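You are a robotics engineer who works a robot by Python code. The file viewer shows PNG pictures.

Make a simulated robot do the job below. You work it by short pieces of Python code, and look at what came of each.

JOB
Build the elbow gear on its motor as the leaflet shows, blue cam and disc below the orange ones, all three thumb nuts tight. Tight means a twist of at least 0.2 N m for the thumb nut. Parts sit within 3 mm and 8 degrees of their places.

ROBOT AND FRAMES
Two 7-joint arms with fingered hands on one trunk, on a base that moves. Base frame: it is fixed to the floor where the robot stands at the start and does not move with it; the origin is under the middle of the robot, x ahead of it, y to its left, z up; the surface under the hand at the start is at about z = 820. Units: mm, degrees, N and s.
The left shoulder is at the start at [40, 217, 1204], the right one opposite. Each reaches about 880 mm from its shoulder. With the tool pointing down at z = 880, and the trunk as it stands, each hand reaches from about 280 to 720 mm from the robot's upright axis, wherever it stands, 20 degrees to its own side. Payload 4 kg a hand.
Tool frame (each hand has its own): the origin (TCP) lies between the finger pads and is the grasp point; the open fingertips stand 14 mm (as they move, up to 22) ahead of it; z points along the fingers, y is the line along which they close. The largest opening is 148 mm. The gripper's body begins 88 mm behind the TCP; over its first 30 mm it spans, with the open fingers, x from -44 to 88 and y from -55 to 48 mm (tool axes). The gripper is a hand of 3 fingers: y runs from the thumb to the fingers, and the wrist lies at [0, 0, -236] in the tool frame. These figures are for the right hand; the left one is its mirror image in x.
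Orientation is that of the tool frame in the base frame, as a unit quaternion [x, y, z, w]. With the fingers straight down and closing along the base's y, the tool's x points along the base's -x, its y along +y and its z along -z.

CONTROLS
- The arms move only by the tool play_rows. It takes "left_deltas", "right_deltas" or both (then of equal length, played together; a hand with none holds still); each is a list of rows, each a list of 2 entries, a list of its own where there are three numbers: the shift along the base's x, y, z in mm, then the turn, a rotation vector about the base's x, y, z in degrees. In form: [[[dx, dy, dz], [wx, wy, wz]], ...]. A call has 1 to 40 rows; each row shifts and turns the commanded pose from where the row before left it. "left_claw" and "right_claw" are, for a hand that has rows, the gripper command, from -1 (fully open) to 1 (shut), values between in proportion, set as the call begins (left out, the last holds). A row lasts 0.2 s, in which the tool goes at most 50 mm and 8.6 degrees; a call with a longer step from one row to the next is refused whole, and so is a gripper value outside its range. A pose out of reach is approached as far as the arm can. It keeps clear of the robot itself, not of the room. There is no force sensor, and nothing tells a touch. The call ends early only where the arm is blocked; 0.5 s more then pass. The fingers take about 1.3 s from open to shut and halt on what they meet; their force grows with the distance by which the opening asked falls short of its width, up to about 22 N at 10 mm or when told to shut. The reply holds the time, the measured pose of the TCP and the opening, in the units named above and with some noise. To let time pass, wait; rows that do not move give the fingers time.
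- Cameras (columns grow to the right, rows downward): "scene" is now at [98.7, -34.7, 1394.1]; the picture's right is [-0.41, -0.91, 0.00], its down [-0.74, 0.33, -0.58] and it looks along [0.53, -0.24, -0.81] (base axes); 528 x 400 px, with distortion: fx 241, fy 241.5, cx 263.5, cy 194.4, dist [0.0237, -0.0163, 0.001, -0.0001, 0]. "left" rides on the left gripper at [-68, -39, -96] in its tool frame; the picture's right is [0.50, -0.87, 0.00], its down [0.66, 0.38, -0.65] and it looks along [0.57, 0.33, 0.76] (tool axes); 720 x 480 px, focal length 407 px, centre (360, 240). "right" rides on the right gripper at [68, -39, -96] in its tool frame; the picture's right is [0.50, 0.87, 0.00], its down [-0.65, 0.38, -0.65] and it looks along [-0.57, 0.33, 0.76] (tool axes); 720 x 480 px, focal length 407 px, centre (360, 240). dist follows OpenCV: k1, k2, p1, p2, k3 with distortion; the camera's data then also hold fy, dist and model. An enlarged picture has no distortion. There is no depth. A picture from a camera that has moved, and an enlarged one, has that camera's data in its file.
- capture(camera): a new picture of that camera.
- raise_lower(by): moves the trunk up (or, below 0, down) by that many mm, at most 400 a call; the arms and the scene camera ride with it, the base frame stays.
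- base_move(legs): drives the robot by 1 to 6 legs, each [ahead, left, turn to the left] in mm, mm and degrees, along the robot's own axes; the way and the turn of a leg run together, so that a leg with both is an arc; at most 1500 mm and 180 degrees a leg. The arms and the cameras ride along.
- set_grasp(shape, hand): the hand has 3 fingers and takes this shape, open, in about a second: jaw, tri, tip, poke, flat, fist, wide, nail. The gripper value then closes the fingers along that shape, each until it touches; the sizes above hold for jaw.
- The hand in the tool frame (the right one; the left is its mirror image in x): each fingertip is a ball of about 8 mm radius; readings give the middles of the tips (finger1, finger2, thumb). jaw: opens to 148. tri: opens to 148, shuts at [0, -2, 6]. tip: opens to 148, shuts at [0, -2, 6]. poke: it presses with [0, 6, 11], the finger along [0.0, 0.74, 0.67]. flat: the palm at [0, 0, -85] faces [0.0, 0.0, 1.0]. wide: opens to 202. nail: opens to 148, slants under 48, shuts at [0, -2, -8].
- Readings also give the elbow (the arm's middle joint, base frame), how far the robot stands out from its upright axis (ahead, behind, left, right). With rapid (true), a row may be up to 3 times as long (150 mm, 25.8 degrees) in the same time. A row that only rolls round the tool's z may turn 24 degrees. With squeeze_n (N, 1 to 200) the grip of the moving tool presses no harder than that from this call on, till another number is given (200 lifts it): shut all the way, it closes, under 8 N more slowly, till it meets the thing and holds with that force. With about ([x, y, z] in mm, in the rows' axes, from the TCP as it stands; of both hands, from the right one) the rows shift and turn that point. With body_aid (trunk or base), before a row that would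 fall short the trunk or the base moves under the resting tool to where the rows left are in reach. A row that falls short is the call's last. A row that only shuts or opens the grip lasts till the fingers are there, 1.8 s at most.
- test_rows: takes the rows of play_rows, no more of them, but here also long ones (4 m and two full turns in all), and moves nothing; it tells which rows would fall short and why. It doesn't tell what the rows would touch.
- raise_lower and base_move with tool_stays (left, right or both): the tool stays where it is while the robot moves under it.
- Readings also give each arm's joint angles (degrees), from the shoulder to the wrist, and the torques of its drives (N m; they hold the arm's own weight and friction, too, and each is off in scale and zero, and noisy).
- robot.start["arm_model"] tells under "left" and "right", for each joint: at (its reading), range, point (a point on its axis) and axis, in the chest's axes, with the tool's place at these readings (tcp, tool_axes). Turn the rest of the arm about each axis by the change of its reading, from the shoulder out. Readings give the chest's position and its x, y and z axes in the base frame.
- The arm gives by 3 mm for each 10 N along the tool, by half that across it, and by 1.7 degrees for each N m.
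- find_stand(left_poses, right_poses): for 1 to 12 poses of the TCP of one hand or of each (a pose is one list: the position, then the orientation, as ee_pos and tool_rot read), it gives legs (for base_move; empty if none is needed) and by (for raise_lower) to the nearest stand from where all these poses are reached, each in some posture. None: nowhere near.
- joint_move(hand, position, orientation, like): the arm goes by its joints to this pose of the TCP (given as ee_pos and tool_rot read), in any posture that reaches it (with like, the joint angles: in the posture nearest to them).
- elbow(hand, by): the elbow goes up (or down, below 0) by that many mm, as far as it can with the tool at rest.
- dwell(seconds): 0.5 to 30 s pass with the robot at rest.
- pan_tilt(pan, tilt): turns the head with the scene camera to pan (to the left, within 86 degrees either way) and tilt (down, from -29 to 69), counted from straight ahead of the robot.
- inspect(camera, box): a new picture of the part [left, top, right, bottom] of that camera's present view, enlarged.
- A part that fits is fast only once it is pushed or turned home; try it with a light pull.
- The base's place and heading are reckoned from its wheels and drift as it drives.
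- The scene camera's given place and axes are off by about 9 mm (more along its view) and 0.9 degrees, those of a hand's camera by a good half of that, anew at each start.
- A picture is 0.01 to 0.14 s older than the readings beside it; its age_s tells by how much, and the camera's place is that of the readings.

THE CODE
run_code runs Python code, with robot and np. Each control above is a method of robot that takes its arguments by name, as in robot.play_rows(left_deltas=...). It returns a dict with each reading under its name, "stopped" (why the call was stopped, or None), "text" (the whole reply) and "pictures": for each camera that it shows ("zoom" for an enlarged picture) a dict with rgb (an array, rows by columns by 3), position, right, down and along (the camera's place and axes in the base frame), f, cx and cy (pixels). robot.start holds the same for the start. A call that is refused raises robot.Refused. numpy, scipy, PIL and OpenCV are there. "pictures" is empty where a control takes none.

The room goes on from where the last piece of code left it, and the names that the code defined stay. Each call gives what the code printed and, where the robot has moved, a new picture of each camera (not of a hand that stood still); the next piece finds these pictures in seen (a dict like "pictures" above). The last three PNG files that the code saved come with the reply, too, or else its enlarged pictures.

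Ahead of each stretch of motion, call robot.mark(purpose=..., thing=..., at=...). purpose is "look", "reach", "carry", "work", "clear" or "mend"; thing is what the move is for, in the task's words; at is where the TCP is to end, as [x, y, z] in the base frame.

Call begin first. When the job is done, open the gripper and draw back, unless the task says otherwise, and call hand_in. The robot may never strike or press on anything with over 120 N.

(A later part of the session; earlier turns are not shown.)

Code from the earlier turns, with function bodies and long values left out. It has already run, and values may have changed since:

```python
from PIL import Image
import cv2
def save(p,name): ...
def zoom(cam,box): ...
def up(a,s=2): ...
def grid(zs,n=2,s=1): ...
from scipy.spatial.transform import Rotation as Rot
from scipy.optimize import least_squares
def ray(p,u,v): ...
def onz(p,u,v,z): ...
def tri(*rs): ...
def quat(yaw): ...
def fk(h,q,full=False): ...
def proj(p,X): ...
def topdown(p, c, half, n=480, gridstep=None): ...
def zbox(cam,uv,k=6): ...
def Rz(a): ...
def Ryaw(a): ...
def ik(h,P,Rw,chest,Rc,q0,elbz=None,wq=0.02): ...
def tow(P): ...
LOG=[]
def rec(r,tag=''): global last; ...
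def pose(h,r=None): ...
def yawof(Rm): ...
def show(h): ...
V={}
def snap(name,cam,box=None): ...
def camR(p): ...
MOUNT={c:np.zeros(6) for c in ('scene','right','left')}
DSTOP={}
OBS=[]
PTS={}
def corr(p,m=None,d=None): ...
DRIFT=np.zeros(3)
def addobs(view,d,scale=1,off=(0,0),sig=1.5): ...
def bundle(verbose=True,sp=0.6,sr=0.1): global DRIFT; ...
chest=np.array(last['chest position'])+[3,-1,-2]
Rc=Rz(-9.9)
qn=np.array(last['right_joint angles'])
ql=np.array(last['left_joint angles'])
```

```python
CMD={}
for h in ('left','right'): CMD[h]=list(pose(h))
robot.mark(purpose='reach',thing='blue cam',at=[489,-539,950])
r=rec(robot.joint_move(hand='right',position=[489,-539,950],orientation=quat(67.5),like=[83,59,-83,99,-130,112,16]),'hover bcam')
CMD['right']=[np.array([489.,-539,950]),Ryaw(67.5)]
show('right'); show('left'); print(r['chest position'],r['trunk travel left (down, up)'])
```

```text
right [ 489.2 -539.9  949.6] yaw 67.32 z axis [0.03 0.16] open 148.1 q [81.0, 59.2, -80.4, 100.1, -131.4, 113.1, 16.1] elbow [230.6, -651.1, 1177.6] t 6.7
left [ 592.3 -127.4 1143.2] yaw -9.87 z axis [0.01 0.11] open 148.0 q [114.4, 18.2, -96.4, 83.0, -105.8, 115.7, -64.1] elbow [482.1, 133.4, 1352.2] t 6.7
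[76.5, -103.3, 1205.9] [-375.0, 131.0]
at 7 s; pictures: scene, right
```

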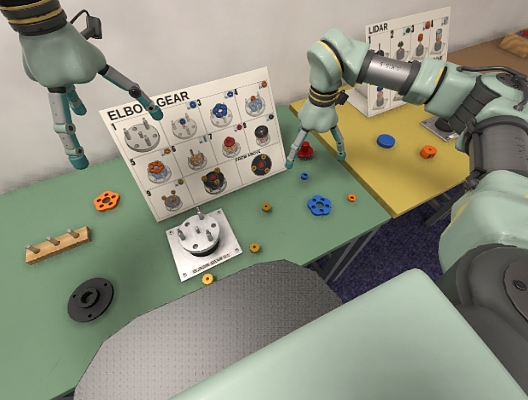

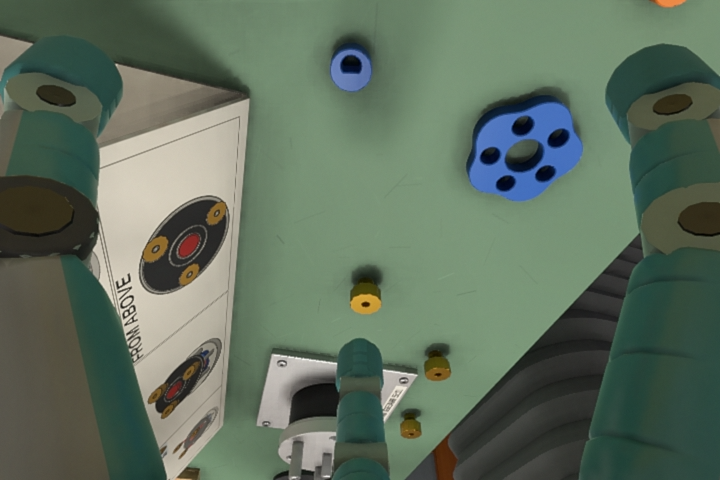

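```python
snap('2right','right'); snap('2scene','scene')
snap('2r_cam','right',zbox('right',(351,66))); snap('2r_disc','right',[440,90,620,210]); snap('2r_nut','right',[330,270,480,390]); snap('2r_motor','right',[250,345,430,465])
Image.fromarray(grid([V[k] for k in('2r_cam','2r_disc','2r_nut','2r_motor')])).save('a.png')
snap('2s_hand','scene',[270,90,360,175]); snap('2r_tip','right',zbox('right',(360,372)))
Image.fromarray(grid([up(V['2s_hand']['rgb'],1.5),V['2r_tip']])).save('b.png')
```

```text
at 7 s; pictures: a.png, b.png
```

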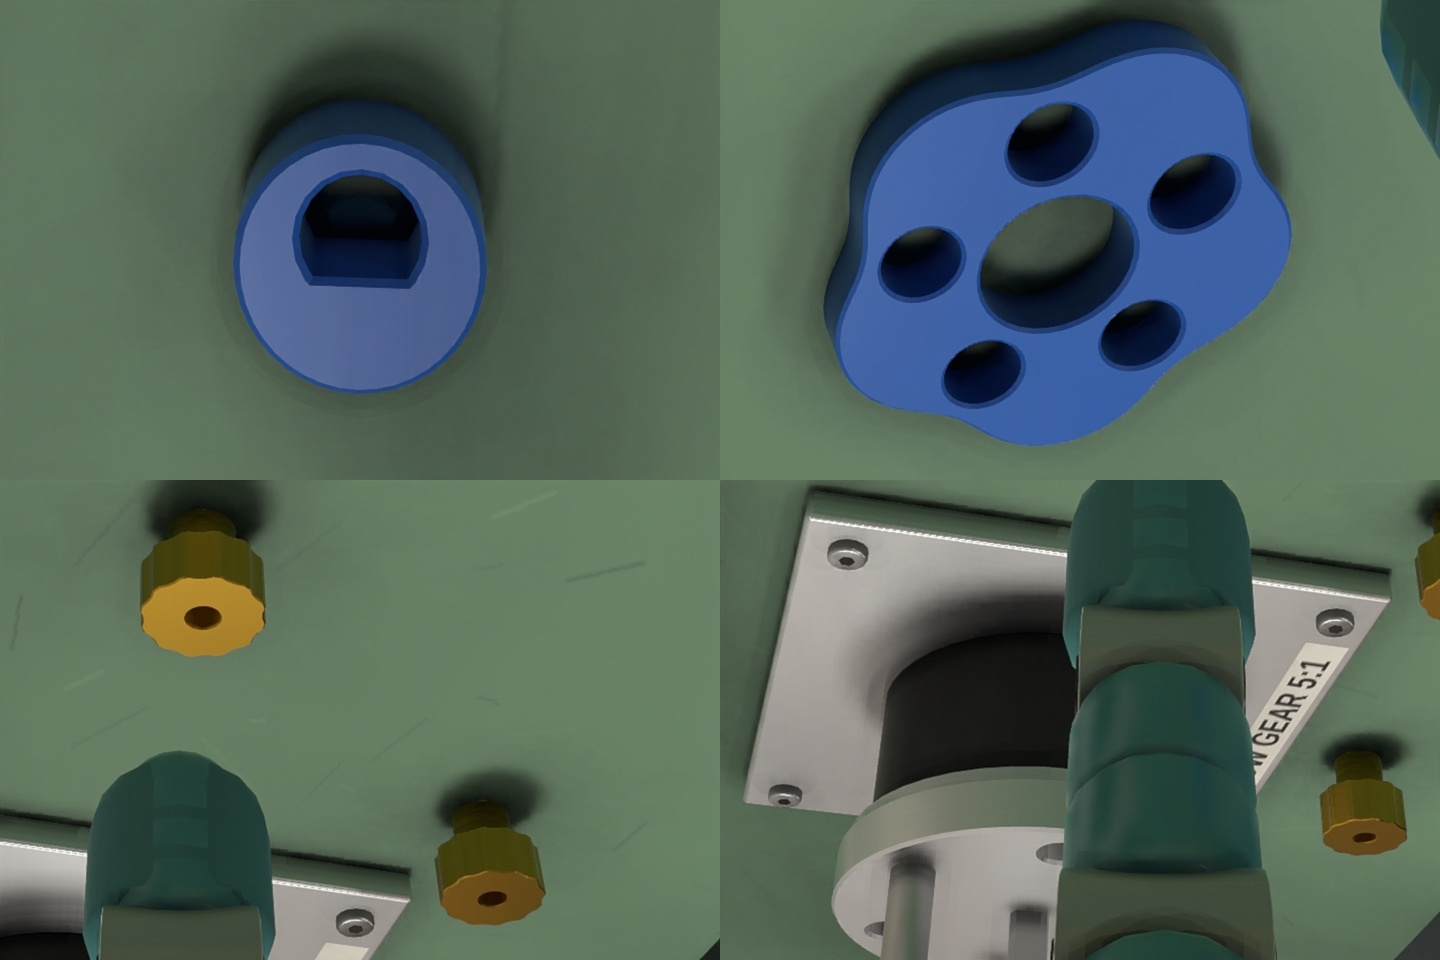

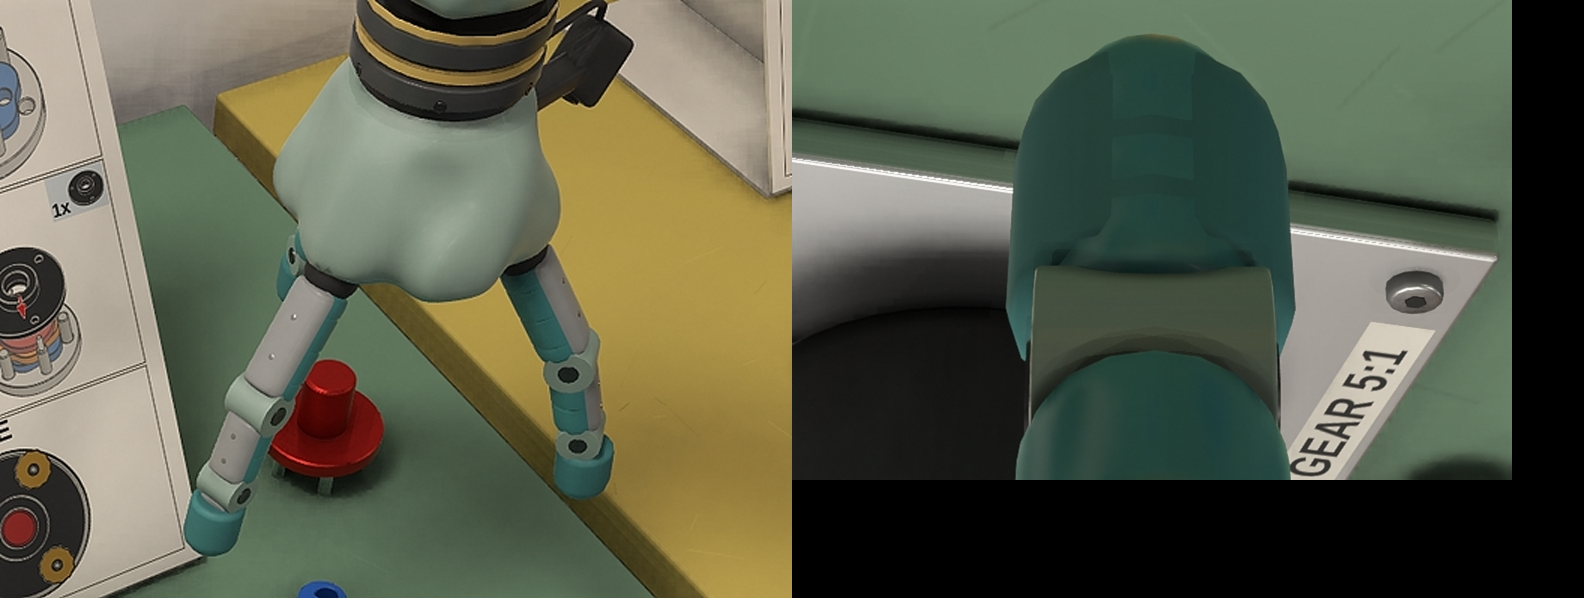

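```python
def smooth(p,s=1.0):
    key='_sm%.1f'%s
    if key not in p: p[key]=cv2.GaussianBlur(np.sqrt(p['rgb'].astype(np.float32)+4)*16,(0,0),s)
    return p[key]
def find_edges(p,uv,nrm,w,thr=1.0,near=0.5,s=1.0):
    im=smooth(p,s); H,W=im.shape[:2]
    t=np.arange(-w-1,w+1.01,.5); tg=np.stack([-nrm[:,1],nrm[:,0]],1)
    prof=0
    for o in (-1.5,0,1.5):
        xy=(uv[:,None]+nrm[:,None]*t[None,:,None]+o*tg[:,None]).astype(np.float32)
        prof=prof+cv2.remap(im,xy[...,0],xy[...,1],cv2.INTER_CUBIC)/3
    g=np.linalg.norm(prof[:,2:]-prof[:,:-2],axis=2); t=t[1:-1]
    pk=(g[:,1:-1]>=g[:,:-2])&(g[:,1:-1]>g[:,2:])&(g[:,1:-1]>thr)
    sc=np.where(pk,np.sqrt(g[:,1:-1])*np.exp(-near*(t[1:-1]/w)**2*2),0)
    i=sc.argmax(1)+1; k=np.arange(len(uv)); ok=sc.max(1)>0
    a,b,c=g[k,i-1],g[k,i],g[k,i+1]; d=t[i]+.25*(a-c)/np.minimum(a-2*b+c,-1e-6)
    ok&=(uv[:,0]>w+2)&(uv[:,0]<W-w-3)&(uv[:,1]>w+2)&(uv[:,1]<H-w-3)
    return d,ok
def circ(c,r,z,a0=0,a1=360,n=60):
    a=np.radians(np.linspace(a0,a1,n,endpoint=(a1-a0)<360)); return np.stack([c[0]+r*np.cos(a),c[1]+r*np.sin(a),np.full(n,z)],1)
def seg(a,b,n=20): return np.linspace(a,b,n)
def fitmodel(pics,model,x0,free,ws=(8,5,3,2),prior=None,mask=None,thr=2.0,near=.5,quiet=False):
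    """model(x,p)-> list of 3D polylines; x dict"""
    x=dict(x0)
    for w in ws:
        data=[]
        for p in pics:
            cs=model(x,p); uv=[proj(p,c) for c in cs]
            tg=np.vstack([np.gradient(u,axis=0) for u in uv]); uv=np.vstack(uv)
            tg/=np.linalg.norm(tg,axis=1)[:,None]+1e-9; n=np.stack([tg[:,1],-tg[:,0]],1)
            d,ok=find_edges(p,uv,n,w,thr,near)
            if mask is not None: ok&=mask(p,uv)
            data.append((p,uv+n*d[:,None],n,ok))
        def f(v):
            y=dict(x); y.update(zip(free,v)); e=[]
            for p,q,n,ok in data: e.append((((proj(p,np.vstack(model(y,p)))-q)*n).sum(1))[ok])
            e=np.concatenate(e); c=max(w/4,.6); e=np.sign(e)*c*np.sqrt(np.log1p((e/c)**2))
            return np.r_[e,[(y[k]-m)/s for k,(m,s) in (prior or {}).items()]]
        s=least_squares(f,[x[k] for k in free],x_scale='jac',diff_step=None,max_nfev=25); x.update(zip(free,s.x))
    e=s.fun; rms=np.sqrt(np.mean(e**2))
    try: sd=np.sqrt(np.diag(np.linalg.inv(s.jac.T@s.jac)))*max(rms,.5)*2
    except Exception: sd=np.zeros(len(free))
    if not quiet: print(' '.join('%s=%.2f(%.2f)'%(k,x[k],d) for k,d in zip(free,sd)),'| rms %.2f n %d/%d'%(rms,len(e),sum(len(d[1]) for d in data)))
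    return x
def overlay(p,curves,col=(255,255,0),im=None,s=1):
    im=(up(p['rgb'],s) if s!=1 else p['rgb'].copy()) if im is None else im
    for c in curves:
        for u,v in (proj(p,c)+.5)*s-.5:
            if abs(u)<1e4 and abs(v)<1e4: cv2.circle(im,(int(round(u*8)),int(round(v*8))),6,col,-1,cv2.LINE_AA,3)
    return im
def place(x,L):
    """local points (origin at the top face's centre) to the base frame"""
    Rm=Rot.from_rotvec(np.radians([x.get('tx',0),x.get('ty',0),0])).as_matrix()@Rz(x['a'])
    return [c@Rm.T+np.array([x['x'],x['y'],x['z']]) for c in L]
def camaz(x,p):
    d=p['position']-np.array([x['x'],x['y'],x['z']]); return np.degrees(np.arctan2(d[1],d[0]))-x['a']
def m_cam(x,p):
    # local +x = the flat's normal; bore centre at (-e,0)
    c=x['c']; rb=x['rb']+c; fl=x['fl']+c; al=np.degrees(np.arccos(fl/rb)); az=x.get('az0',0); e=x['e']
    L=[circ((0,0),x['R']-c,0,n=90),circ((-e,0),rb,0,al+6,360-al-6,50),seg([fl-e,-3.6,0],[fl-e,3.6,0],30)]
    if x.get('h'):
        L+=[circ((0,0),x['R'],-c,az-90,az+90,45),circ((0,0),x['R'],-x['h']+c,az-55,az+55,30)]
    return place(x,L)
addobs('2r_nut',dict(n3=(202,617),n2=(492,898),s3=(355,927)),off=(0,480))
addobs('2r_motor',dict(s4=(847,561),s2=(784,801),s3=(1336,628),n1=(1364,837)),off=(720,480))
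addobs('2r_cam',dict(bcam=(360,268)));addobs('2r_disc',dict(bd=(1058,264)),off=(720,0))
addobs('2right',dict(lf=(249,99)),sig=1)
bundle()
print(PTS['bcam'],PTS['bd'])
p=corr(V['2r_cam'])
xc=dict(x=PTS['bcam'][0],y=PTS['bcam'][1],z=PTS['bcam'][2],a=96.,R=11.,c=.5,rb=5.2,fl=3.2,e=2.5,h=0,az0=180)
xc=fitmodel([p],m_cam,xc,['x','y','a','R','rb','fl','e'],ws=(5,3,2))
xc['h']=9
xc=fitmodel([p],m_cam,xc,['x','y','a','R','rb','fl','e','c','h'],ws=(4,3,2))
Image.fromarray(overlay(p,m_cam(xc,p),s=2)).save('a.png')
```

```text
scene [  2.92  -6.52 -10.95   0.21   0.38   0.18] +- [1.91 2.06 2.35 0.18 0.17 0.19]
right [-0.39 -1.1  -0.04 -0.47  0.44 -0.37] +- [1.05 1.65 1.92 0.14 0.16 0.17]
left [-0.91 -4.89 -4.37  0.23  0.01  0.02] +- [1.75 1.75 2.21 0.19 0.2  0.18]
drift [0.13 0.7  0.03] rms 0.53
  off 0scene lfTL [-1.03  5.01]
[ 493.21 -542.65  827.24] [ 383.73 -507.19  827.83]
x=493.21(0.01) y=-542.47(0.01) a=95.77(0.32) R=10.92(0.01) rb=5.35(0.02) fl=3.38(0.03) e=2.50(0.03) | rms 0.16 n 170/170
x=493.21(0.01) y=-542.47(0.01) a=95.77(0.31) R=11.02(0.01) rb=5.25(0.02) fl=3.28(0.03) e=2.50(0.03) c=0.60(0.02) h=9.20(0.19) | rms 0.20 n 224/245
at 7 s; pictures: a.png
```

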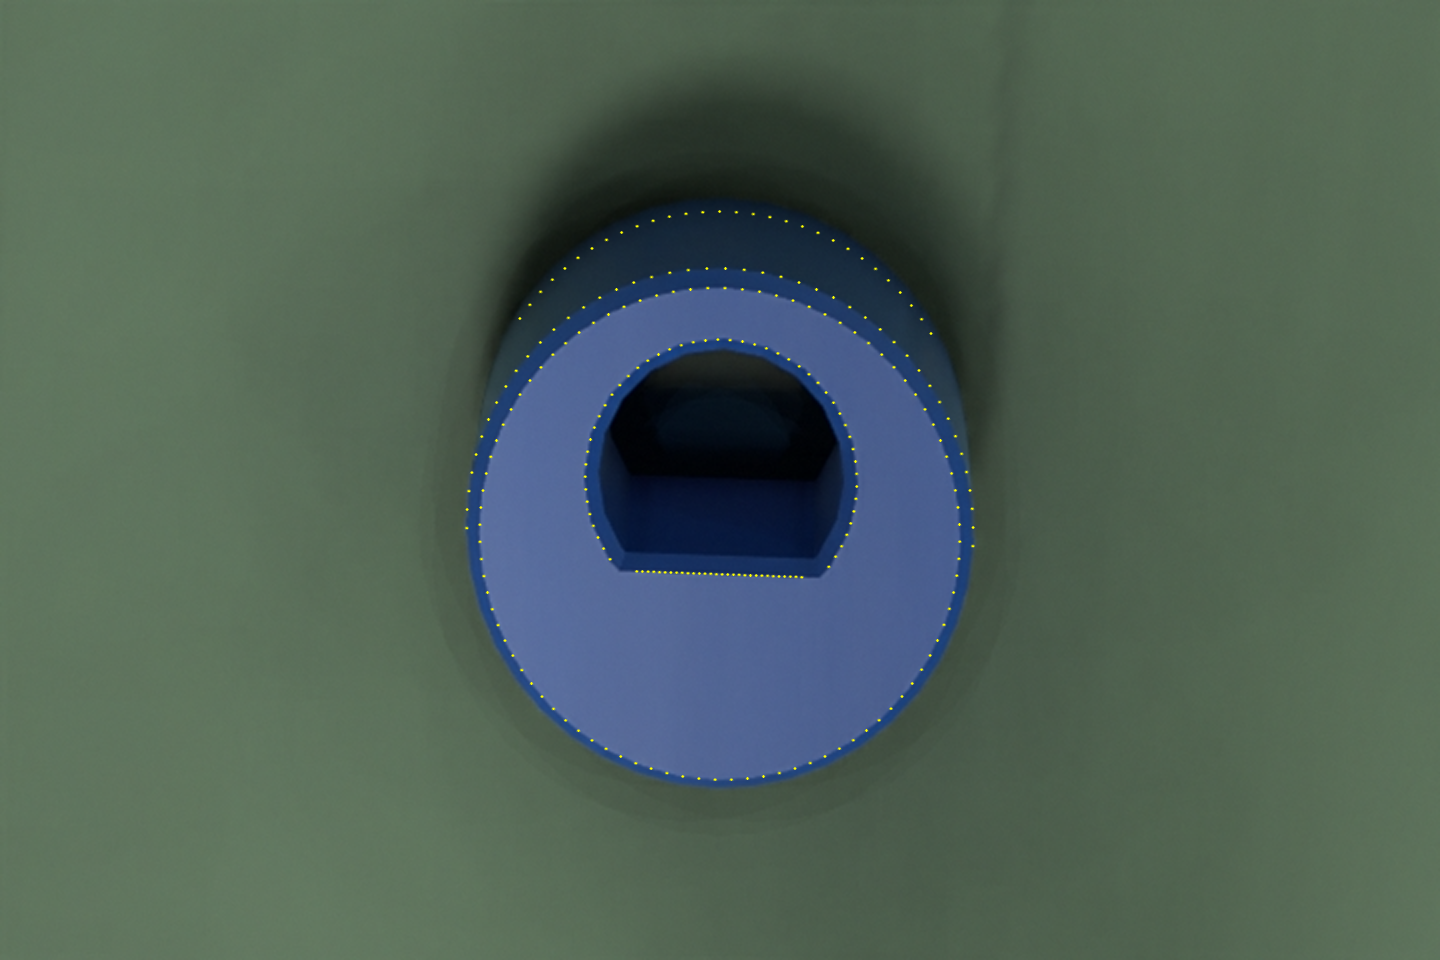

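```python
xc['h']=10.2
xc=fitmodel([p],m_cam,xc,['h'],ws=(4,3,2),thr=.7)
def cyc(Rp,e,off,n=200):
    t=np.linspace(0,2*np.pi,n,endpoint=False)
    P=np.stack([Rp*np.cos(t)-e*np.cos(6*t),Rp*np.sin(t)-e*np.sin(6*t)],1)
    T=np.stack([-Rp*np.sin(t)+6*e*np.sin(6*t),Rp*np.cos(t)-6*e*np.cos(6*t)],1); T/=np.linalg.norm(T,axis=1)[:,None]
    P=P+off*np.stack([-T[:,1],T[:,0]],1); return np.c_[P,np.zeros(n)]
def m_disc(x,p):
    # local +x = a valley; holes at ha + k*72
    c=x['c']; L=[cyc(x['Rp'],x['e'],x['off']+c),circ((0,0),x['rb']+c,0,n=70)]
    for k in range(5):
        a=np.radians(x['ha']+72*k); L.append(circ((x['Rh']*np.cos(a),x['Rh']*np.sin(a)),x['rh']+c,0,n=36))
    return place(x,L)
p=corr(V['2r_disc'])
xd=dict(x=PTS['bd'][0],y=PTS['bd'][1],z=PTS['bd'][2],a=7.,Rp=36.,e=2.5,off=5.3,c=.6,rb=11.25,Rh=20.,rh=6.,ha=0.)
xd=fitmodel([p],m_disc,xd,['x','y','a'],ws=(10,6))
xd=fitmodel([p],m_disc,xd,['x','y','a','Rp','rb','Rh','rh'],ws=(8,5,3))
xd=fitmodel([p],m_disc,xd,['x','y','a','Rp','rb','Rh','rh','e','off','ha','tx','ty'] [:-2],ws=(3,2))
Image.fromarray(overlay(p,m_disc(xd,p),s=2)).save('a.png')
for n in 'A B C h1 h2 h3 s1 s2 s3 s4 n1 n2 n3'.split(): print(n,PTS[n])
Cn=np.mean([PTS[n] for n in 'ABC'],0); print(Cn,[np.linalg.norm((PTS[n]-Cn)[:2]).round(2) for n in 'A B C h1 h2 h3'.split()])
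```

```text
h=11.09(0.07) | rms 0.17 n 245/245
x=383.64(0.06) y=-506.93(0.06) a=6.97(0.20) | rms 1.43 n 264/450
x=383.70(0.01) y=-506.86(0.01) a=7.04(0.05) Rp=37.40(0.01) rb=11.16(0.02) Rh=20.44(0.02) rh=5.86(0.02) | rms 0.48 n 450/450
x=383.71(0.01) y=-506.88(0.01) a=7.05(0.08) Rp=37.95(0.46) rb=11.17(0.03) Rh=20.47(0.02) rh=5.89(0.02) e=2.47(0.02) off=5.83(0.44) ha=0.00(0.10) | rms 0.41 n 448/450
A [ 477.16 -141.97  926.8 ]
B [ 502.53 -202.86  926.94]
C [ 437.64 -194.26  926.28]
h1 [ 467.64 -217.64  877.88]
h2 [ 442.17 -156.79  877.77]
h3 [ 507.52 -165.11  877.7 ]
s1 [ 418.44 -104.29  826.51]
s2 [ 543.63 -120.06  826.18]
s3 [ 401.37 -239.48  826.7 ]
s4 [ 526.08 -255.1   826.85]
n1 [ 374.09 -145.8   838.44]
n2 [ 377.31 -278.29  838.89]
n3 [ 460.62 -371.86  839.29]
[ 472.44 -179.7   926.67] [np.float64(38.02), np.float64(37.97), np.float64(37.73), np.float64(38.24), np.float64(37.96), np.float64(37.99)]
at 7 s; pictures: a.png
```

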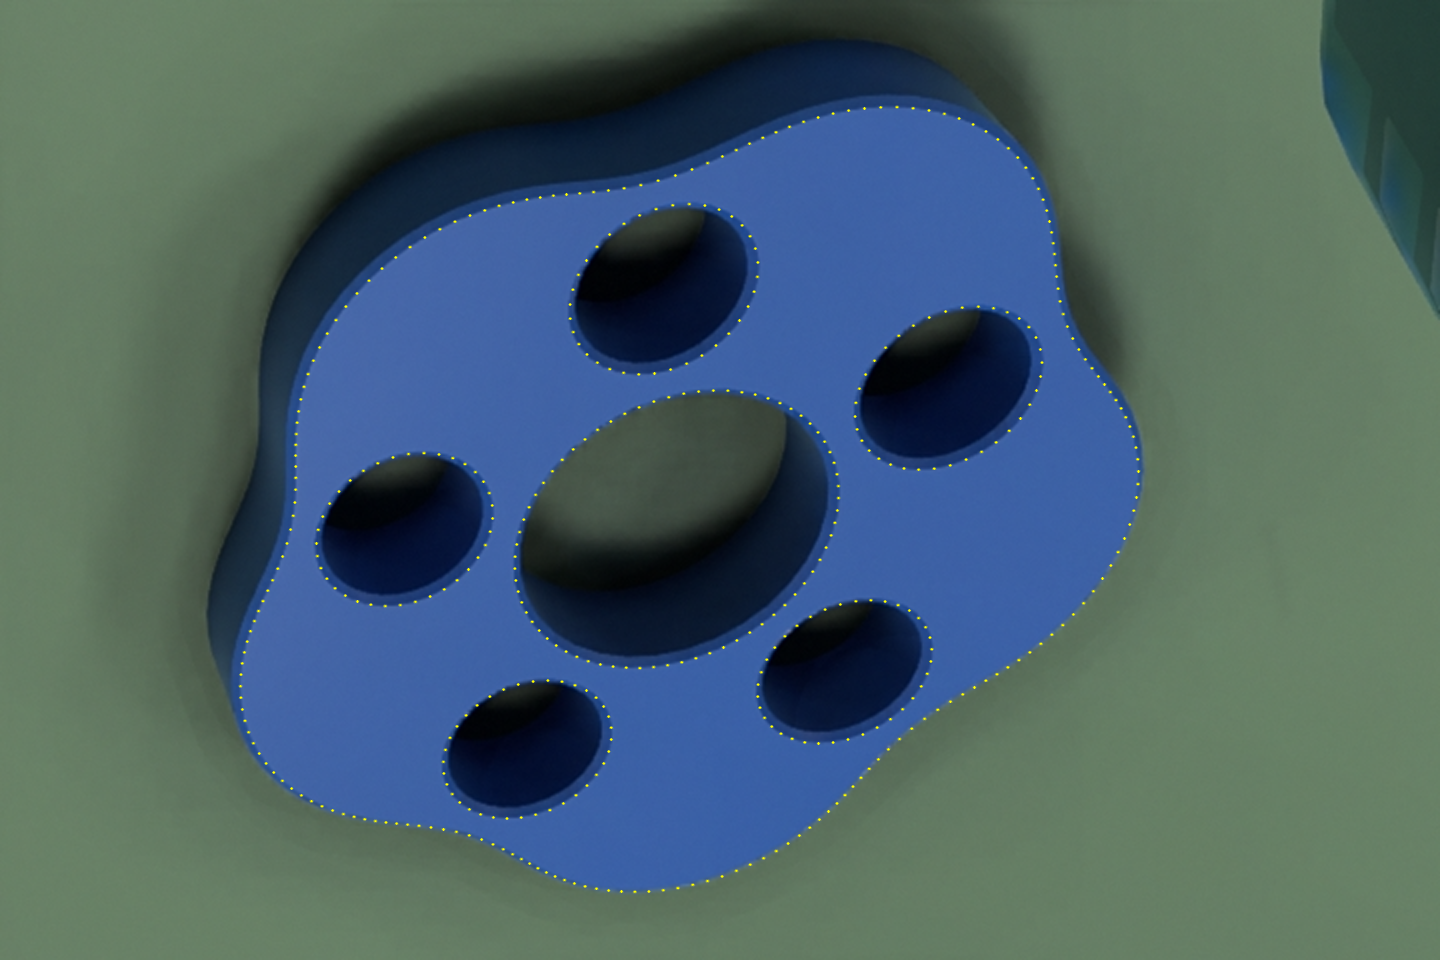

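```python
CAMT={'right':(np.array([68.,-39.3,-96]),np.array([[.5,.866,0],[-.6547,.378,-.6547],[-.567,.3273,.7559]]).T),
      'left':(np.array([-68.,-39.3,-96]),np.array([[.5,-.866,0],[.6547,.378,-.6547],[.567,.3273,.7559]]).T)}
def simcam(h,P,Rm):
    t,C=CAMT[h]; R_=Rm@C
    return dict(position=np.array(P)+Rm@t,right=R_[:,0],down=R_[:,1],along=R_[:,2],f=407.3,cx=360,cy=240)
for P,y in (([600,60,990],123),([570,60,990],123),([560,50,1000],123),([580,50,1020],123)):
    print(P,proj(simcam('left',P,Ryaw(y)),np.array([[472,-180,878],[472,-180,930],[422,-180,878],[522,-180,878],[744,-6,828],[668,128,864]])).round().tolist())
def claw(op): return float(np.clip(1-op/74.,-1,1))
def plan(h,wps,v=36.,w=7.5,ease=True):
    """wps: list of (P, Rm or yaw change handled by rotvec); returns dense path"""
    P0,R0_=CMD[h]; Ps=[P0]; Rs=[R0_]; cost=[0]
    for P,rv in wps:
        P=np.array(P,float); rv=np.array(rv,float); n=40; Pa,Ra=Ps[-1],Rs[-1]
        roll=np.linalg.norm(rv[:2])<1e-6 and np.linalg.norm(P-Pa)<1e-6
        c=max(np.linalg.norm(P-Pa)/v,np.linalg.norm(rv)/w,1e-6)
        for i in range(1,n+1):
            Ps.append(Pa+(P-Pa)*i/n); Rs.append(Rot.from_rotvec(np.radians(rv)*i/n).as_matrix()@Ra); cost.append(cost[-1]+c/n)
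    return np.array(Ps),Rot.from_matrix(np.array(Rs)),np.array(cost)
from scipy.spatial.transform import Slerp
def rows_of(pl,n,ease=True):
    Ps,Rs,cost=pl
    sp=np.ones(n)
    if ease and n>=4: sp[0]=.5; sp[-1]=.35; sp[-2]=.75
    t=np.r_[0,np.cumsum(sp)]/sp.sum()*cost[-1]; t[-1]=cost[-1]; t=np.minimum(t,cost[-1])
    P=np.stack([np.interp(t,cost,Ps[:,k]) for k in range(3)],1); R_=Slerp(cost,Rs)(t)
    return [[list(map(float,P[i+1]-P[i])),list(map(float,(R_[i+1]*R_[i].inv()).as_rotvec(degrees=True)))] for i in range(n)]
def wp(P,dyaw=0): return (P,[0,0,dyaw])
def move(tag,right=None,left=None,rc=None,lc=None,v=36.,w=7.5,n=None,hold=0,test=False,**kw):
    pls={h:plan(h,x,v,w) for h,x in (('right',right),('left',left)) if x is not None}
    if n is None:
        c=max(pl[2][-1] for pl in pls.values()); n=int(np.ceil(c-1e-6)); n=max(n,1)
        if n>=3: n=int(np.ceil(c+1.4))
    a={h+'_deltas':rows_of(pl,n)+[[[0,0,0],[0,0,0]]]*hold for h,pl in pls.items()}
    if test: print(n,robot.test_rows(**a)['text']); return
    if rc is not None: a['right_claw']=rc
    if lc is not None: a['left_claw']=lc
    r=rec(robot.play_rows(**a,**kw),tag)
    for h,pl in pls.items():
        CMD[h]=[pl[0][-1].copy(),pl[1][-1].as_matrix()]
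        show(h); P,Rm=pose(h); print('   cmd',CMD[h][0],'yaw %.2f'%yawof(CMD[h][1]),'err',P-CMD[h][0],'tips',r[h+'_fingertips'])
    LOG[-1][1]['cmd']={h:[c.copy() for c in CMD[h]] for h in CMD}
    extra=[l for l in r['text'].split('\n') if not l.startswith(('clock','left_','right_','trunk travel','robot x','stands','chest','head'))]
    if extra: print(extra)
    return r
CMD['left']=[np.mean([LOG[1][1]['left_ee_pos'],LOG[2][1]['left_ee_pos']],0),Ryaw(-9.87)]
move('t',right=[wp([493.2,-542.5,870])],left=[wp([570,60,990],132.87)],test=True)
```

```text
[600, 60, 990] [[202.0, 352.0], [182.0, 409.0], [144.0, 350.0], [258.0, 354.0], [554.0, 165.0], [524.0, -70.0]]
[570, 60, 990] [[236.0, 353.0], [221.0, 410.0], [179.0, 351.0], [292.0, 355.0], [595.0, 167.0], [592.0, -65.0]]
[560, 50, 1000] [[248.0, 337.0], [234.0, 392.0], [191.0, 335.0], [304.0, 339.0], [608.0, 149.0], [614.0, -94.0]]
[580, 50, 1020] [[231.0, 319.0], [216.0, 369.0], [176.0, 317.0], [285.0, 320.0], [570.0, 135.0], [553.0, -98.0]]
20 every row is in reach
left fingertips at the last pose, as now bent (base frame): [[495.0, 98.0, 985.0], [572.0, -22.0, 986.0], [637.0, 105.0, 985.0]]
right fingertips at the last pose, as now bent (base frame): [[428.0, -593.0, 864.0], [482.0, -461.0, 864.0], [569.0, -574.0, 864.0]]
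at 7 s; pictures: scene
```

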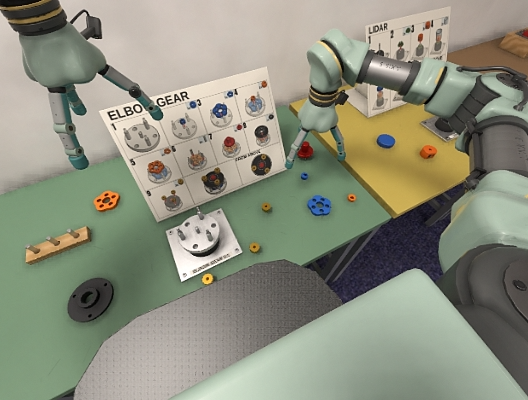

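```python
robot.mark(purpose='reach',thing='blue cam',at=[493,-542.5,865])
r=move('pre bcam',right=[wp([493.2,-542.5,865])],left=[wp([560,50,1000],132.87)],rc=claw(36),w=8)
snap('3right','right');snap('3left','left');snap('3scene','scene')
uv=proj(corr(V['3right']),PTS['bcam'])[0]; snap('3r_cam','right',zbox('right',uv,5))
uv=proj(corr(V['3left']),np.array([472,-180,895]))[0]; snap('3l_motor','left',zbox('left',uv,4))
snap('3s_hand','scene',[265,110,355,195])
Image.fromarray(grid([V['3r_cam'],V['3l_motor'],V['3s_hand']])).save('a.png')
```

```text
right [ 491.9 -540.9  867.4] yaw 67.16 z axis [0.03 0.16] open 35.3 q [72.2, 57.6, -82.4, 95.9, -131.2, 100.3, 20.2] elbow [231.8, -646.5, 1139.7] t 11.6
   cmd [ 493.2 -542.5  865. ] yaw 67.50 err [-1.3  1.6  2.4] tips [[21.9, 12.3, 5.9], [-22.6, 11.3, 6.4], [-0.1, -26.1, 5.7]]
left [ 558.7   50.1 1000.3] yaw 123.28 z axis [0.06 0.36] open 148.0 q [90.8, 48.4, -84.4, 113.2, -126.9, 117.6, 68.4] elbow [454.2, 310.7, 1212.6] t 11.6
   cmd [ 560.   50. 1000.] yaw 123.00 err [-1.3  0.1  0.3] tips [[-71.0, 40.5, 5.9], [70.9, 41.0, 5.6], [-0.3, -82.4, 5.9]]
["left joints allow a turn about the tool's z of: [250.0, -130.0]", "right joints allow a turn about the tool's z of: [170.0, -200.0]"]
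at 12 s; pictures: scene, right, left, a.png
```

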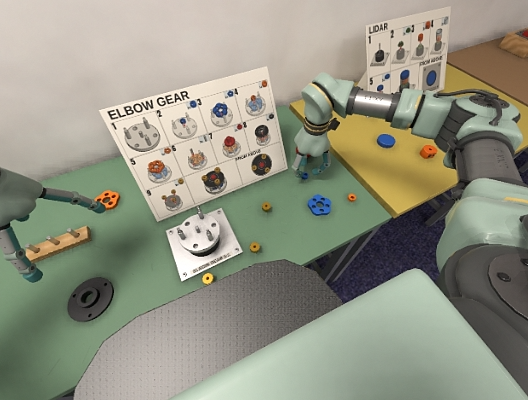

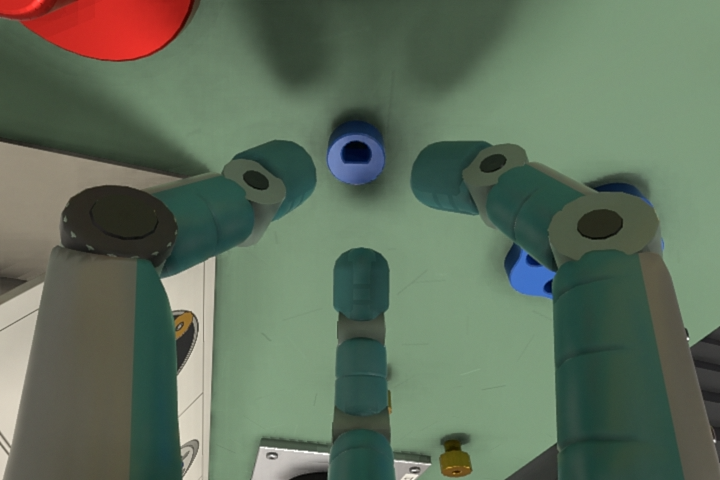

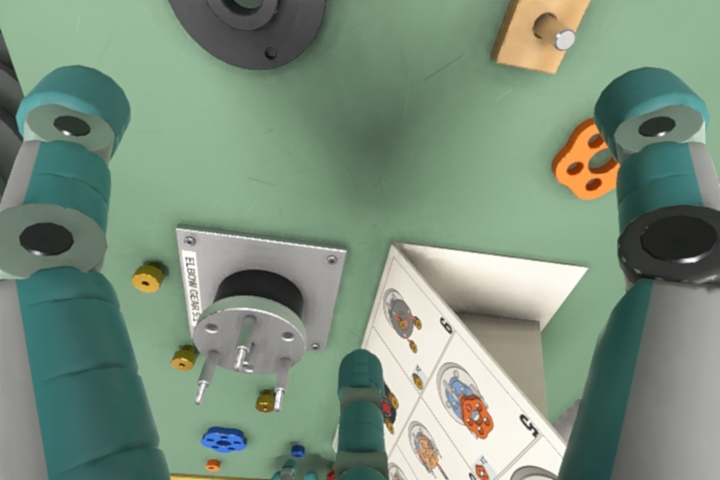

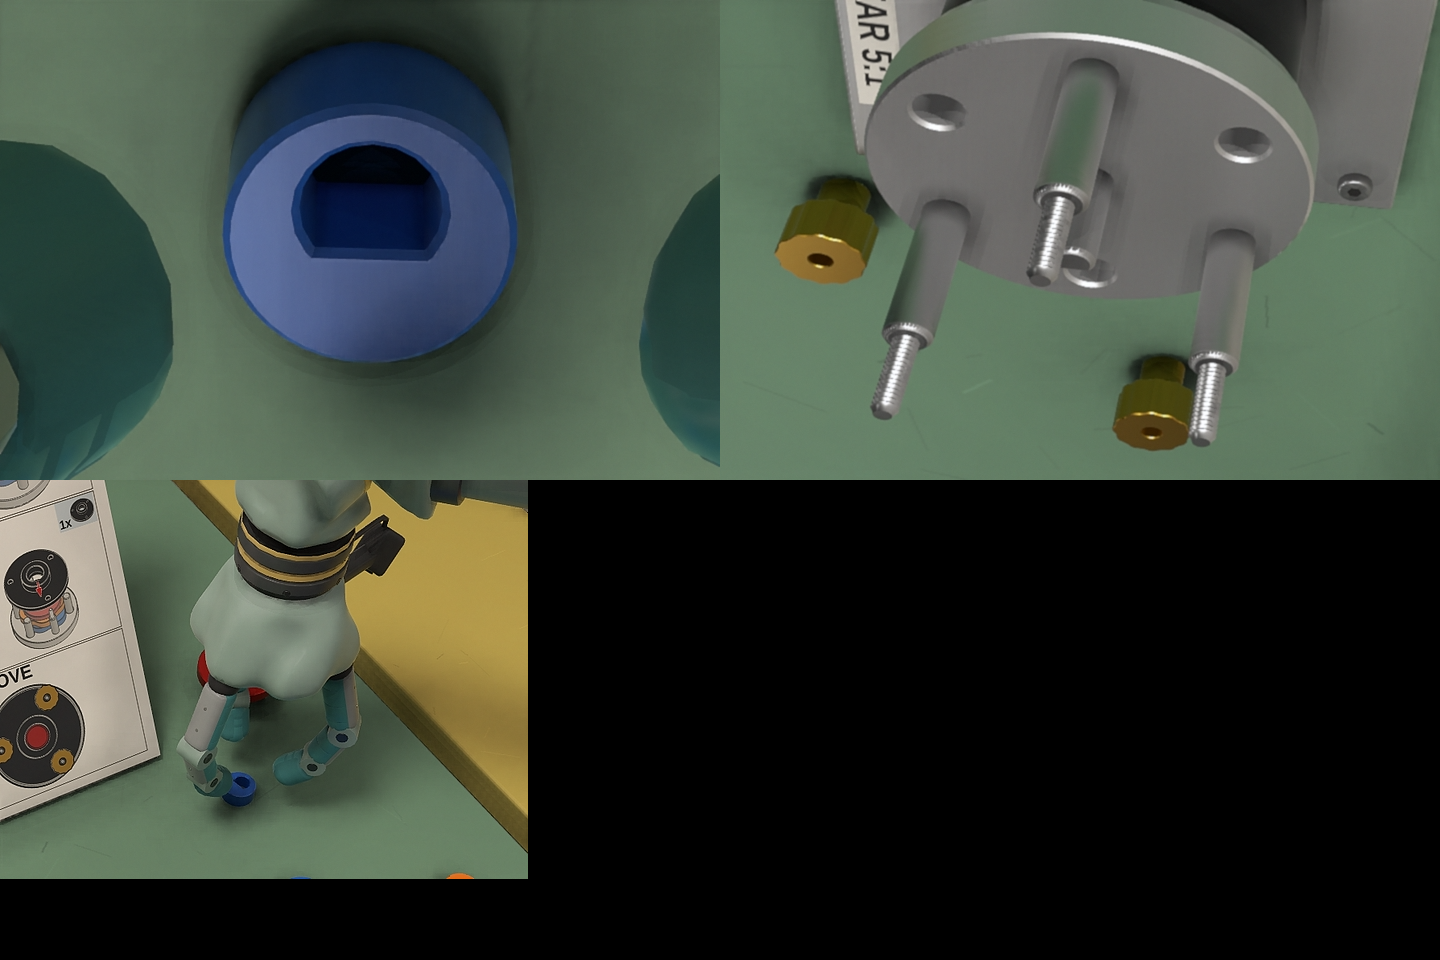

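```python
RANGE=[]
def addfit(view,name,x,p,sig=.5,rs=0.15,rng=True):
    X=np.array([x['x'],x['y'],x['z']]); u,v=proj(p,X)[0]
    addobs(view,{name:(u,v)},sig=sig)
    RANGE[:]=[o for o in RANGE if not(o[0]==view and o[1]==name)]
    if rng: RANGE.append((view,name,np.linalg.norm(X-p['position']),rs))
def bundle(verbose=True,sp=0.6,sr=0.1,nfev=15):
    global DRIFT
    names=sorted({o[1] for o in OBS})
    names=[n for n in names if len({(V[o[0]]['cam'],V[o[0]]['stop']) for o in OBS if o[1]==n})>1]
    for n in names:
        if n not in PTS: PTS[n]=tri(*[ray(corr(V[o[0]]),o[2],o[3]) for o in OBS if o[1]==n])[0]
    ob=[o for o in OBS if o[1] in names]; rg=[o for o in RANGE if o[1] in names]
    st=sorted({(V[o[0]]['cam'],V[o[0]]['stop']) for o in ob}); cams=['scene','right','left']
    byv={}
    for o in ob: byv.setdefault(o[0],[]).append(o)
    x0=np.r_[np.concatenate([MOUNT[c] for c in cams]),DRIFT,np.concatenate([DSTOP.get(s,np.zeros(6)) for s in st]),np.concatenate([PTS[n] for n in names])]
    n0=21+6*len(st)
    sig=np.r_[[4,4,7,.55,.55,.55],[2.5,2.5,4,.33,.33,.33]*2,[3,3,.4],np.tile([sp]*3+[sr]*3,len(st))]
    idx={v:[names.index(o[1]) for o in os_] for v,os_ in byv.items()}
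    tgt={v:(np.array([o[2:4] for o in os_]),np.array([o[4] for o in os_])[:,None]) for v,os_ in byv.items()}
    lite={v:{k:a for k,a in V[v].items() if k!='rgb' and k[0]!='_'} for v in byv}
    def fv(v,x):
        global DRIFT
        DRIFT=x[18:21]; X=x[n0:].reshape(-1,3); p=lite[v]; i=cams.index(p['cam']); j=st.index((p['cam'],p['stop']))
        q=corr(p,x[6*i:6*i+6],x[21+6*j:27+6*j])
        e=((proj(q,X[idx[v]])-tgt[v][0])/tgt[v][1]).ravel()
        e=np.r_[e,[(np.linalg.norm(X[names.index(o[1])]-q['position'])-o[2])/o[3] for o in rg if o[0]==v]]
        return e/(1+(e/3)**2)**.25
    def f(x): return np.r_[np.concatenate([fv(v,x) for v in byv]),x[:n0]/sig]
    def J(x):
        B=[]
        for v in byv:
            p=lite[v]; i=cams.index(p['cam']); j=st.index((p['cam'],p['stop'])); e0=fv(v,x); b=np.zeros((len(e0),len(x)))
            for k in [*range(6*i,6*i+6),*(range(18,21) if p['stop']==0 else []),*range(21+6*j,27+6*j),*[n0+3*a+c for a in idx[v] for c in range(3)]]:
                y=x.copy(); y[k]+=1e-5; b[:,k]=(fv(v,y)-e0)/1e-5
            B.append(b)
        return np.vstack(B+[np.eye(len(x))[:n0]/sig[:,None]])
    s=least_squares(f,x0,J,x_scale='jac',max_nfev=nfev); x=s.x; e=f(x)
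    for i,c in enumerate(cams): MOUNT[c]=x[6*i:6*i+6]
    for j,k in enumerate(st): DSTOP[k]=x[21+6*j:27+6*j]
    for n,X in zip(names,x[n0:].reshape(-1,3)): PTS[n]=X
    sd=np.sqrt(np.diag(np.linalg.inv(s.jac.T@s.jac)))
    if verbose:
        for i,c in enumerate(cams): print(c,MOUNT[c],'+-',sd[6*i:6*i+6])
        print('drift',DRIFT,'rms',np.sqrt(np.mean(e[:-n0]**2)).round(2),'stop rms',np.sqrt(np.mean(x[21:n0].reshape(-1,6)**2,0)))
        for v in byv:
            ee=fv(v,x); m=2*len(byv[v])
            for o,a in zip(byv[v],ee[:m].reshape(-1,2)):
                if np.hypot(*a)>2.5: print('  off',v,o[1],a)
            if len(ee)>m and np.abs(ee[m:]).max()>2: print('  range off',v,ee[m:])
        if verbose>1:
            for k,n in enumerate(names): print(n,PTS[n],'+-',sd[n0+3*k:n0+3*k+3])
CAM=dict(R=11.,c=.6,rb=5.25,fl=3.25,e=2.5,h=11,az0=180)
for v in ('2r_cam','3r_cam'):
    p=corr(V[v]); x=dict(xc); x.update(CAM)
    if v=='3r_cam':
        x['x'],x['y'],_=onz(p,370,238,x['z'])
    x=fitmodel([p],m_cam,x,['x','y'],ws=(6,4)); x=fitmodel([p],m_cam,x,['x','y','z','a','h'],ws=(4,3,2)); addfit(v,'bcam',x,p)
fitmodel([p],m_cam,x,['x','y','z','a','h','tx','ty','rb','fl','c'],ws=(2,2))
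snap('3l_plate','left',[165,215,365,350]); snap('3l_far','left',[170,370,335,480]); snap('3l_pin','left',[480,0,600,80]); snap('3l_cover','left',[200,0,320,80]); snap('3r_plate','right',[250,380,480,480])
Image.fromarray(grid([V['3l_plate'],V['3l_far'],V['3l_pin'],V['3l_cover'],V['3r_plate'],overlay(p,m_cam(x,p))])).save('a.png')
```

```text
x=493.21(0.01) y=-542.48(0.01) | rms 0.31 n 245/245
x=493.22(0.01) y=-542.61(0.05) z=827.66(0.16) a=95.80(0.32) h=11.09(0.08) | rms 0.19 n 245/245
x=492.46(0.01) y=-542.53(0.01) | rms 0.63 n 245/245
x=492.50(0.01) y=-542.84(0.05) z=827.85(0.10) a=95.84(0.30) h=11.11(0.05) | rms 0.29 n 244/245
Traceback (most recent call last):
  File "code21", line 61, in <module>
    fitmodel([p],m_cam,x,['x','y','z','a','h','tx','ty','rb','fl','c'],ws=(2,2))
    ~~~~~~~~^^^^^^^^^^^^^^^^^^^^^^^^^^^^^^^^^^^^^^^^^^^^^^^^^^^^^^^^^^^^^^^^^^^^
  File "code17", line 40, in fitmodel
    s=least_squares(f,[x[k] for k in free],x_scale='jac',diff_step=None,max_nfev=25); x.update(zip(free,s.x))
                       ~^^^
KeyError: 'tx'
at 12 s; pictures: none, as the robot has not moved
```

```python
x.update(tx=0,ty=0)
fitmodel([p],m_cam,x,['x','y','z','a','h','tx','ty','rb','fl','c'],ws=(2,2))
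snap('3l_plate','left',[165,215,365,350]); snap('3l_far','left',[170,370,335,480]); snap('3l_pin','left',[480,0,600,80]); snap('3l_cover','left',[200,0,320,80]); snap('3r_plate','right',[250,380,480,480])
Image.fromarray(grid([V['3l_plate'],V['3l_far'],V['3l_pin'],V['3l_cover'],V['3r_plate'],overlay(p,m_cam(x,p))])).save('a.png')
```

```text
x=492.49(0.01) y=-542.83(0.09) z=827.80(0.16) a=95.83(0.30) h=11.03(0.09) tx=-0.21(0.21) ty=-0.05(0.15) rb=5.25(0.02) fl=3.29(0.03) c=0.59(0.01) | rms 0.24 n 241/245
at 12 s; pictures: a.png
```

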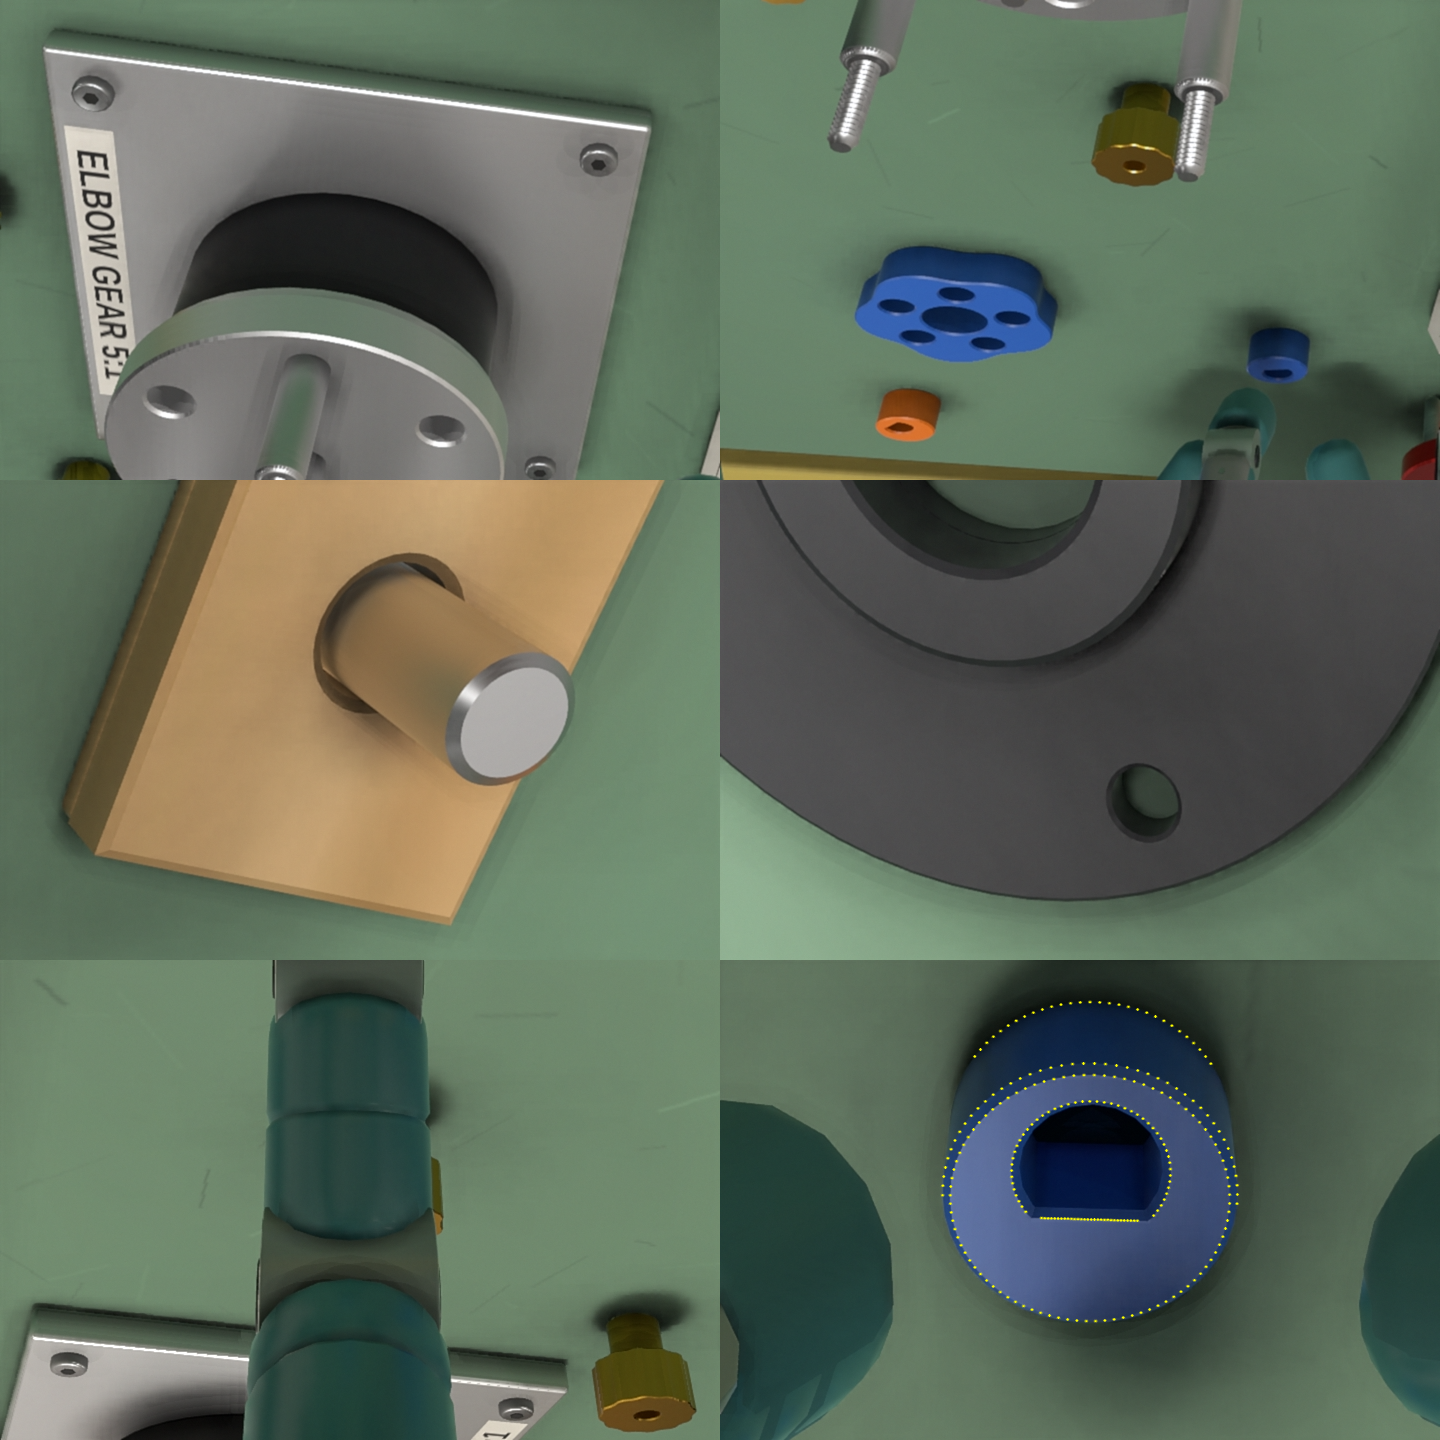

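```python
addobs('3l_plate',dict(s1=(91,98),s2=(598,164),h2=(170,402),h3=(441,431),s4=(539,472)))
addobs('3l_far',dict(C=(840,146),B=(1187,177),n3=(1134,166),bd=(954,320),bcam=(1278,370),ocam=(906,428)),off=(720,0))
addobs('3l_motor',dict(A=(1040,279),n2=(821,260)),off=(720,0))
addobs('3l_pin',dict(p1=(514,722)),off=(0,480),sig=3)
addobs('3l_cover',dict(c2=(1144,803)),off=(720,480),sig=3)
addobs('3r_plate',dict(s4=(68,1371),s3=(516,1415),n2=(647,1415)),off=(0,960))
addobs('3left',dict(n1=(144,282),lfBL=(393,243)),sig=1)
bundle(2)
def toolcam(p,h=None):
    """the picture's camera in the tool frame, with the calibrated mount"""
    h=h or p['cam']; t,C=CAMT[h]; m=MOUNT[h]
    R_=C@Rot.from_rotvec(np.radians(m[3:])).as_matrix(); q=dict(p); q.update(position=t+C@m[:3],right=R_[:,0],down=R_[:,1],along=R_[:,2]); return q
def toolpose(q):
    """tool pose implied by a corrected picture"""
    c=toolcam(q); Rm=camR(q)@camR(c).T; return q['position']-Rm@c['position'],Rm
print(toolpose(corr(V['3right'])))
snap('3r_tips','right',[240,110,480,330]); q=toolcam(V['3r_tips']); im=q['rgb'].copy()
for T in last['right_fingertips']:
    T=np.array(T); uv=proj(q,T)[0]; d=np.linalg.norm(T-q['position']); cv2.circle(im,tuple(np.round(uv).astype(int).tolist()),int(8*q['f']/d),(255,255,0),1)
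Image.fromarray(up(im,2)).save('a.png')
```

```text
scene [  4.01  -6.58 -10.55   0.29   0.33   0.26] +- [1.39 1.78 1.92 0.14 0.13 0.11]
right [-0.63 -1.34 -0.83 -0.58  0.42 -0.35] +- [0.92 1.5  1.74 0.1  0.1  0.11]
left [ 0.1  -5.23 -5.    0.16  0.02  0.03] +- [0.78 1.48 1.7  0.11 0.12 0.11]
drift [0.19 0.49 0.02] rms 0.53 stop rms [0.22 0.24 0.18 0.03 0.02 0.04]
  off 0scene lfTL [-1.05  5.  ]
A [ 477.17 -142.94  928.03] +- [0.51 0.53 2.08]
B [ 502.46 -203.75  928.22] +- [0.5  0.52 2.08]
C [ 437.49 -195.22  927.88] +- [0.51 0.54 2.08]
bcam [ 493.24 -543.    828.37] +- [0.81 0.76 2.12]
bd [ 383.79 -507.55  828.63] +- [0.76 0.76 2.13]
c1 [516.54 119.07 825.04] +- [0.81 0.75 2.24]
c2 [502.71  54.53 825.4 ] +- [0.69 0.62 2.18]
c3 [453.9   98.87 825.03] +- [0.79 0.7  2.21]
h1 [ 467.61 -218.48  879.36] +- [0.54 0.56 2.11]
h2 [ 442.24 -157.76  879.3 ] +- [0.54 0.55 2.1 ]
h3 [ 507.42 -166.08  879.28] +- [0.53 0.54 2.1 ]
lf [ 547.39 -519.06  823.59] +- [0.88 0.76 2.21]
lfBL [ 596.99 -102.47  821.13] +- [0.97 1.04 2.39]
lfTL [ 746.09 -117.24 1081.07] +- [2.42 1.73 2.53]
lfTR [ 698.67 -534.61 1082.24] +- [3.36 1.18 2.84]
n1 [ 374.24 -146.71  840.11] +- [0.56 0.59 2.11]
n2 [ 377.42 -278.96  840.31] +- [0.55 0.63 2.1 ]
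n3 [ 460.65 -372.41  840.44] +- [0.64 0.7  2.11]
ocam [ 349.96 -603.7   827.98] +- [0.94 1.22 2.25]
od [748.84  -7.96 825.93] +- [4.17 1.07 4.4 ]
p1 [666.76  81.48 865.69] +- [0.89 0.76 2.24]
p2 [672.25 126.12 865.77] +- [1.11 1.   2.35]
p3 [678.34 170.79 865.67] +- [1.18 1.09 2.37]
red [ 567.48 -602.69  873.6 ] +- [1.15 0.9  2.36]
s1 [ 418.57 -105.31  828.32] +- [0.57 0.56 2.12]
s2 [ 543.43 -121.2   828.15] +- [0.59 0.59 2.13]
s3 [ 401.48 -240.23  828.23] +- [0.55 0.61 2.1 ]
s4 [ 526.07 -255.87  828.3 ] +- [0.59 0.62 2.11]
(array([ 491.82, -541.38,  865.88]), array([[-0.39, -0.92, -0.  ],
       [-0.92,  0.39, -0.  ],
       [ 0.  ,  0.  , -1.  ]]))
at 12 s; pictures: a.png
```

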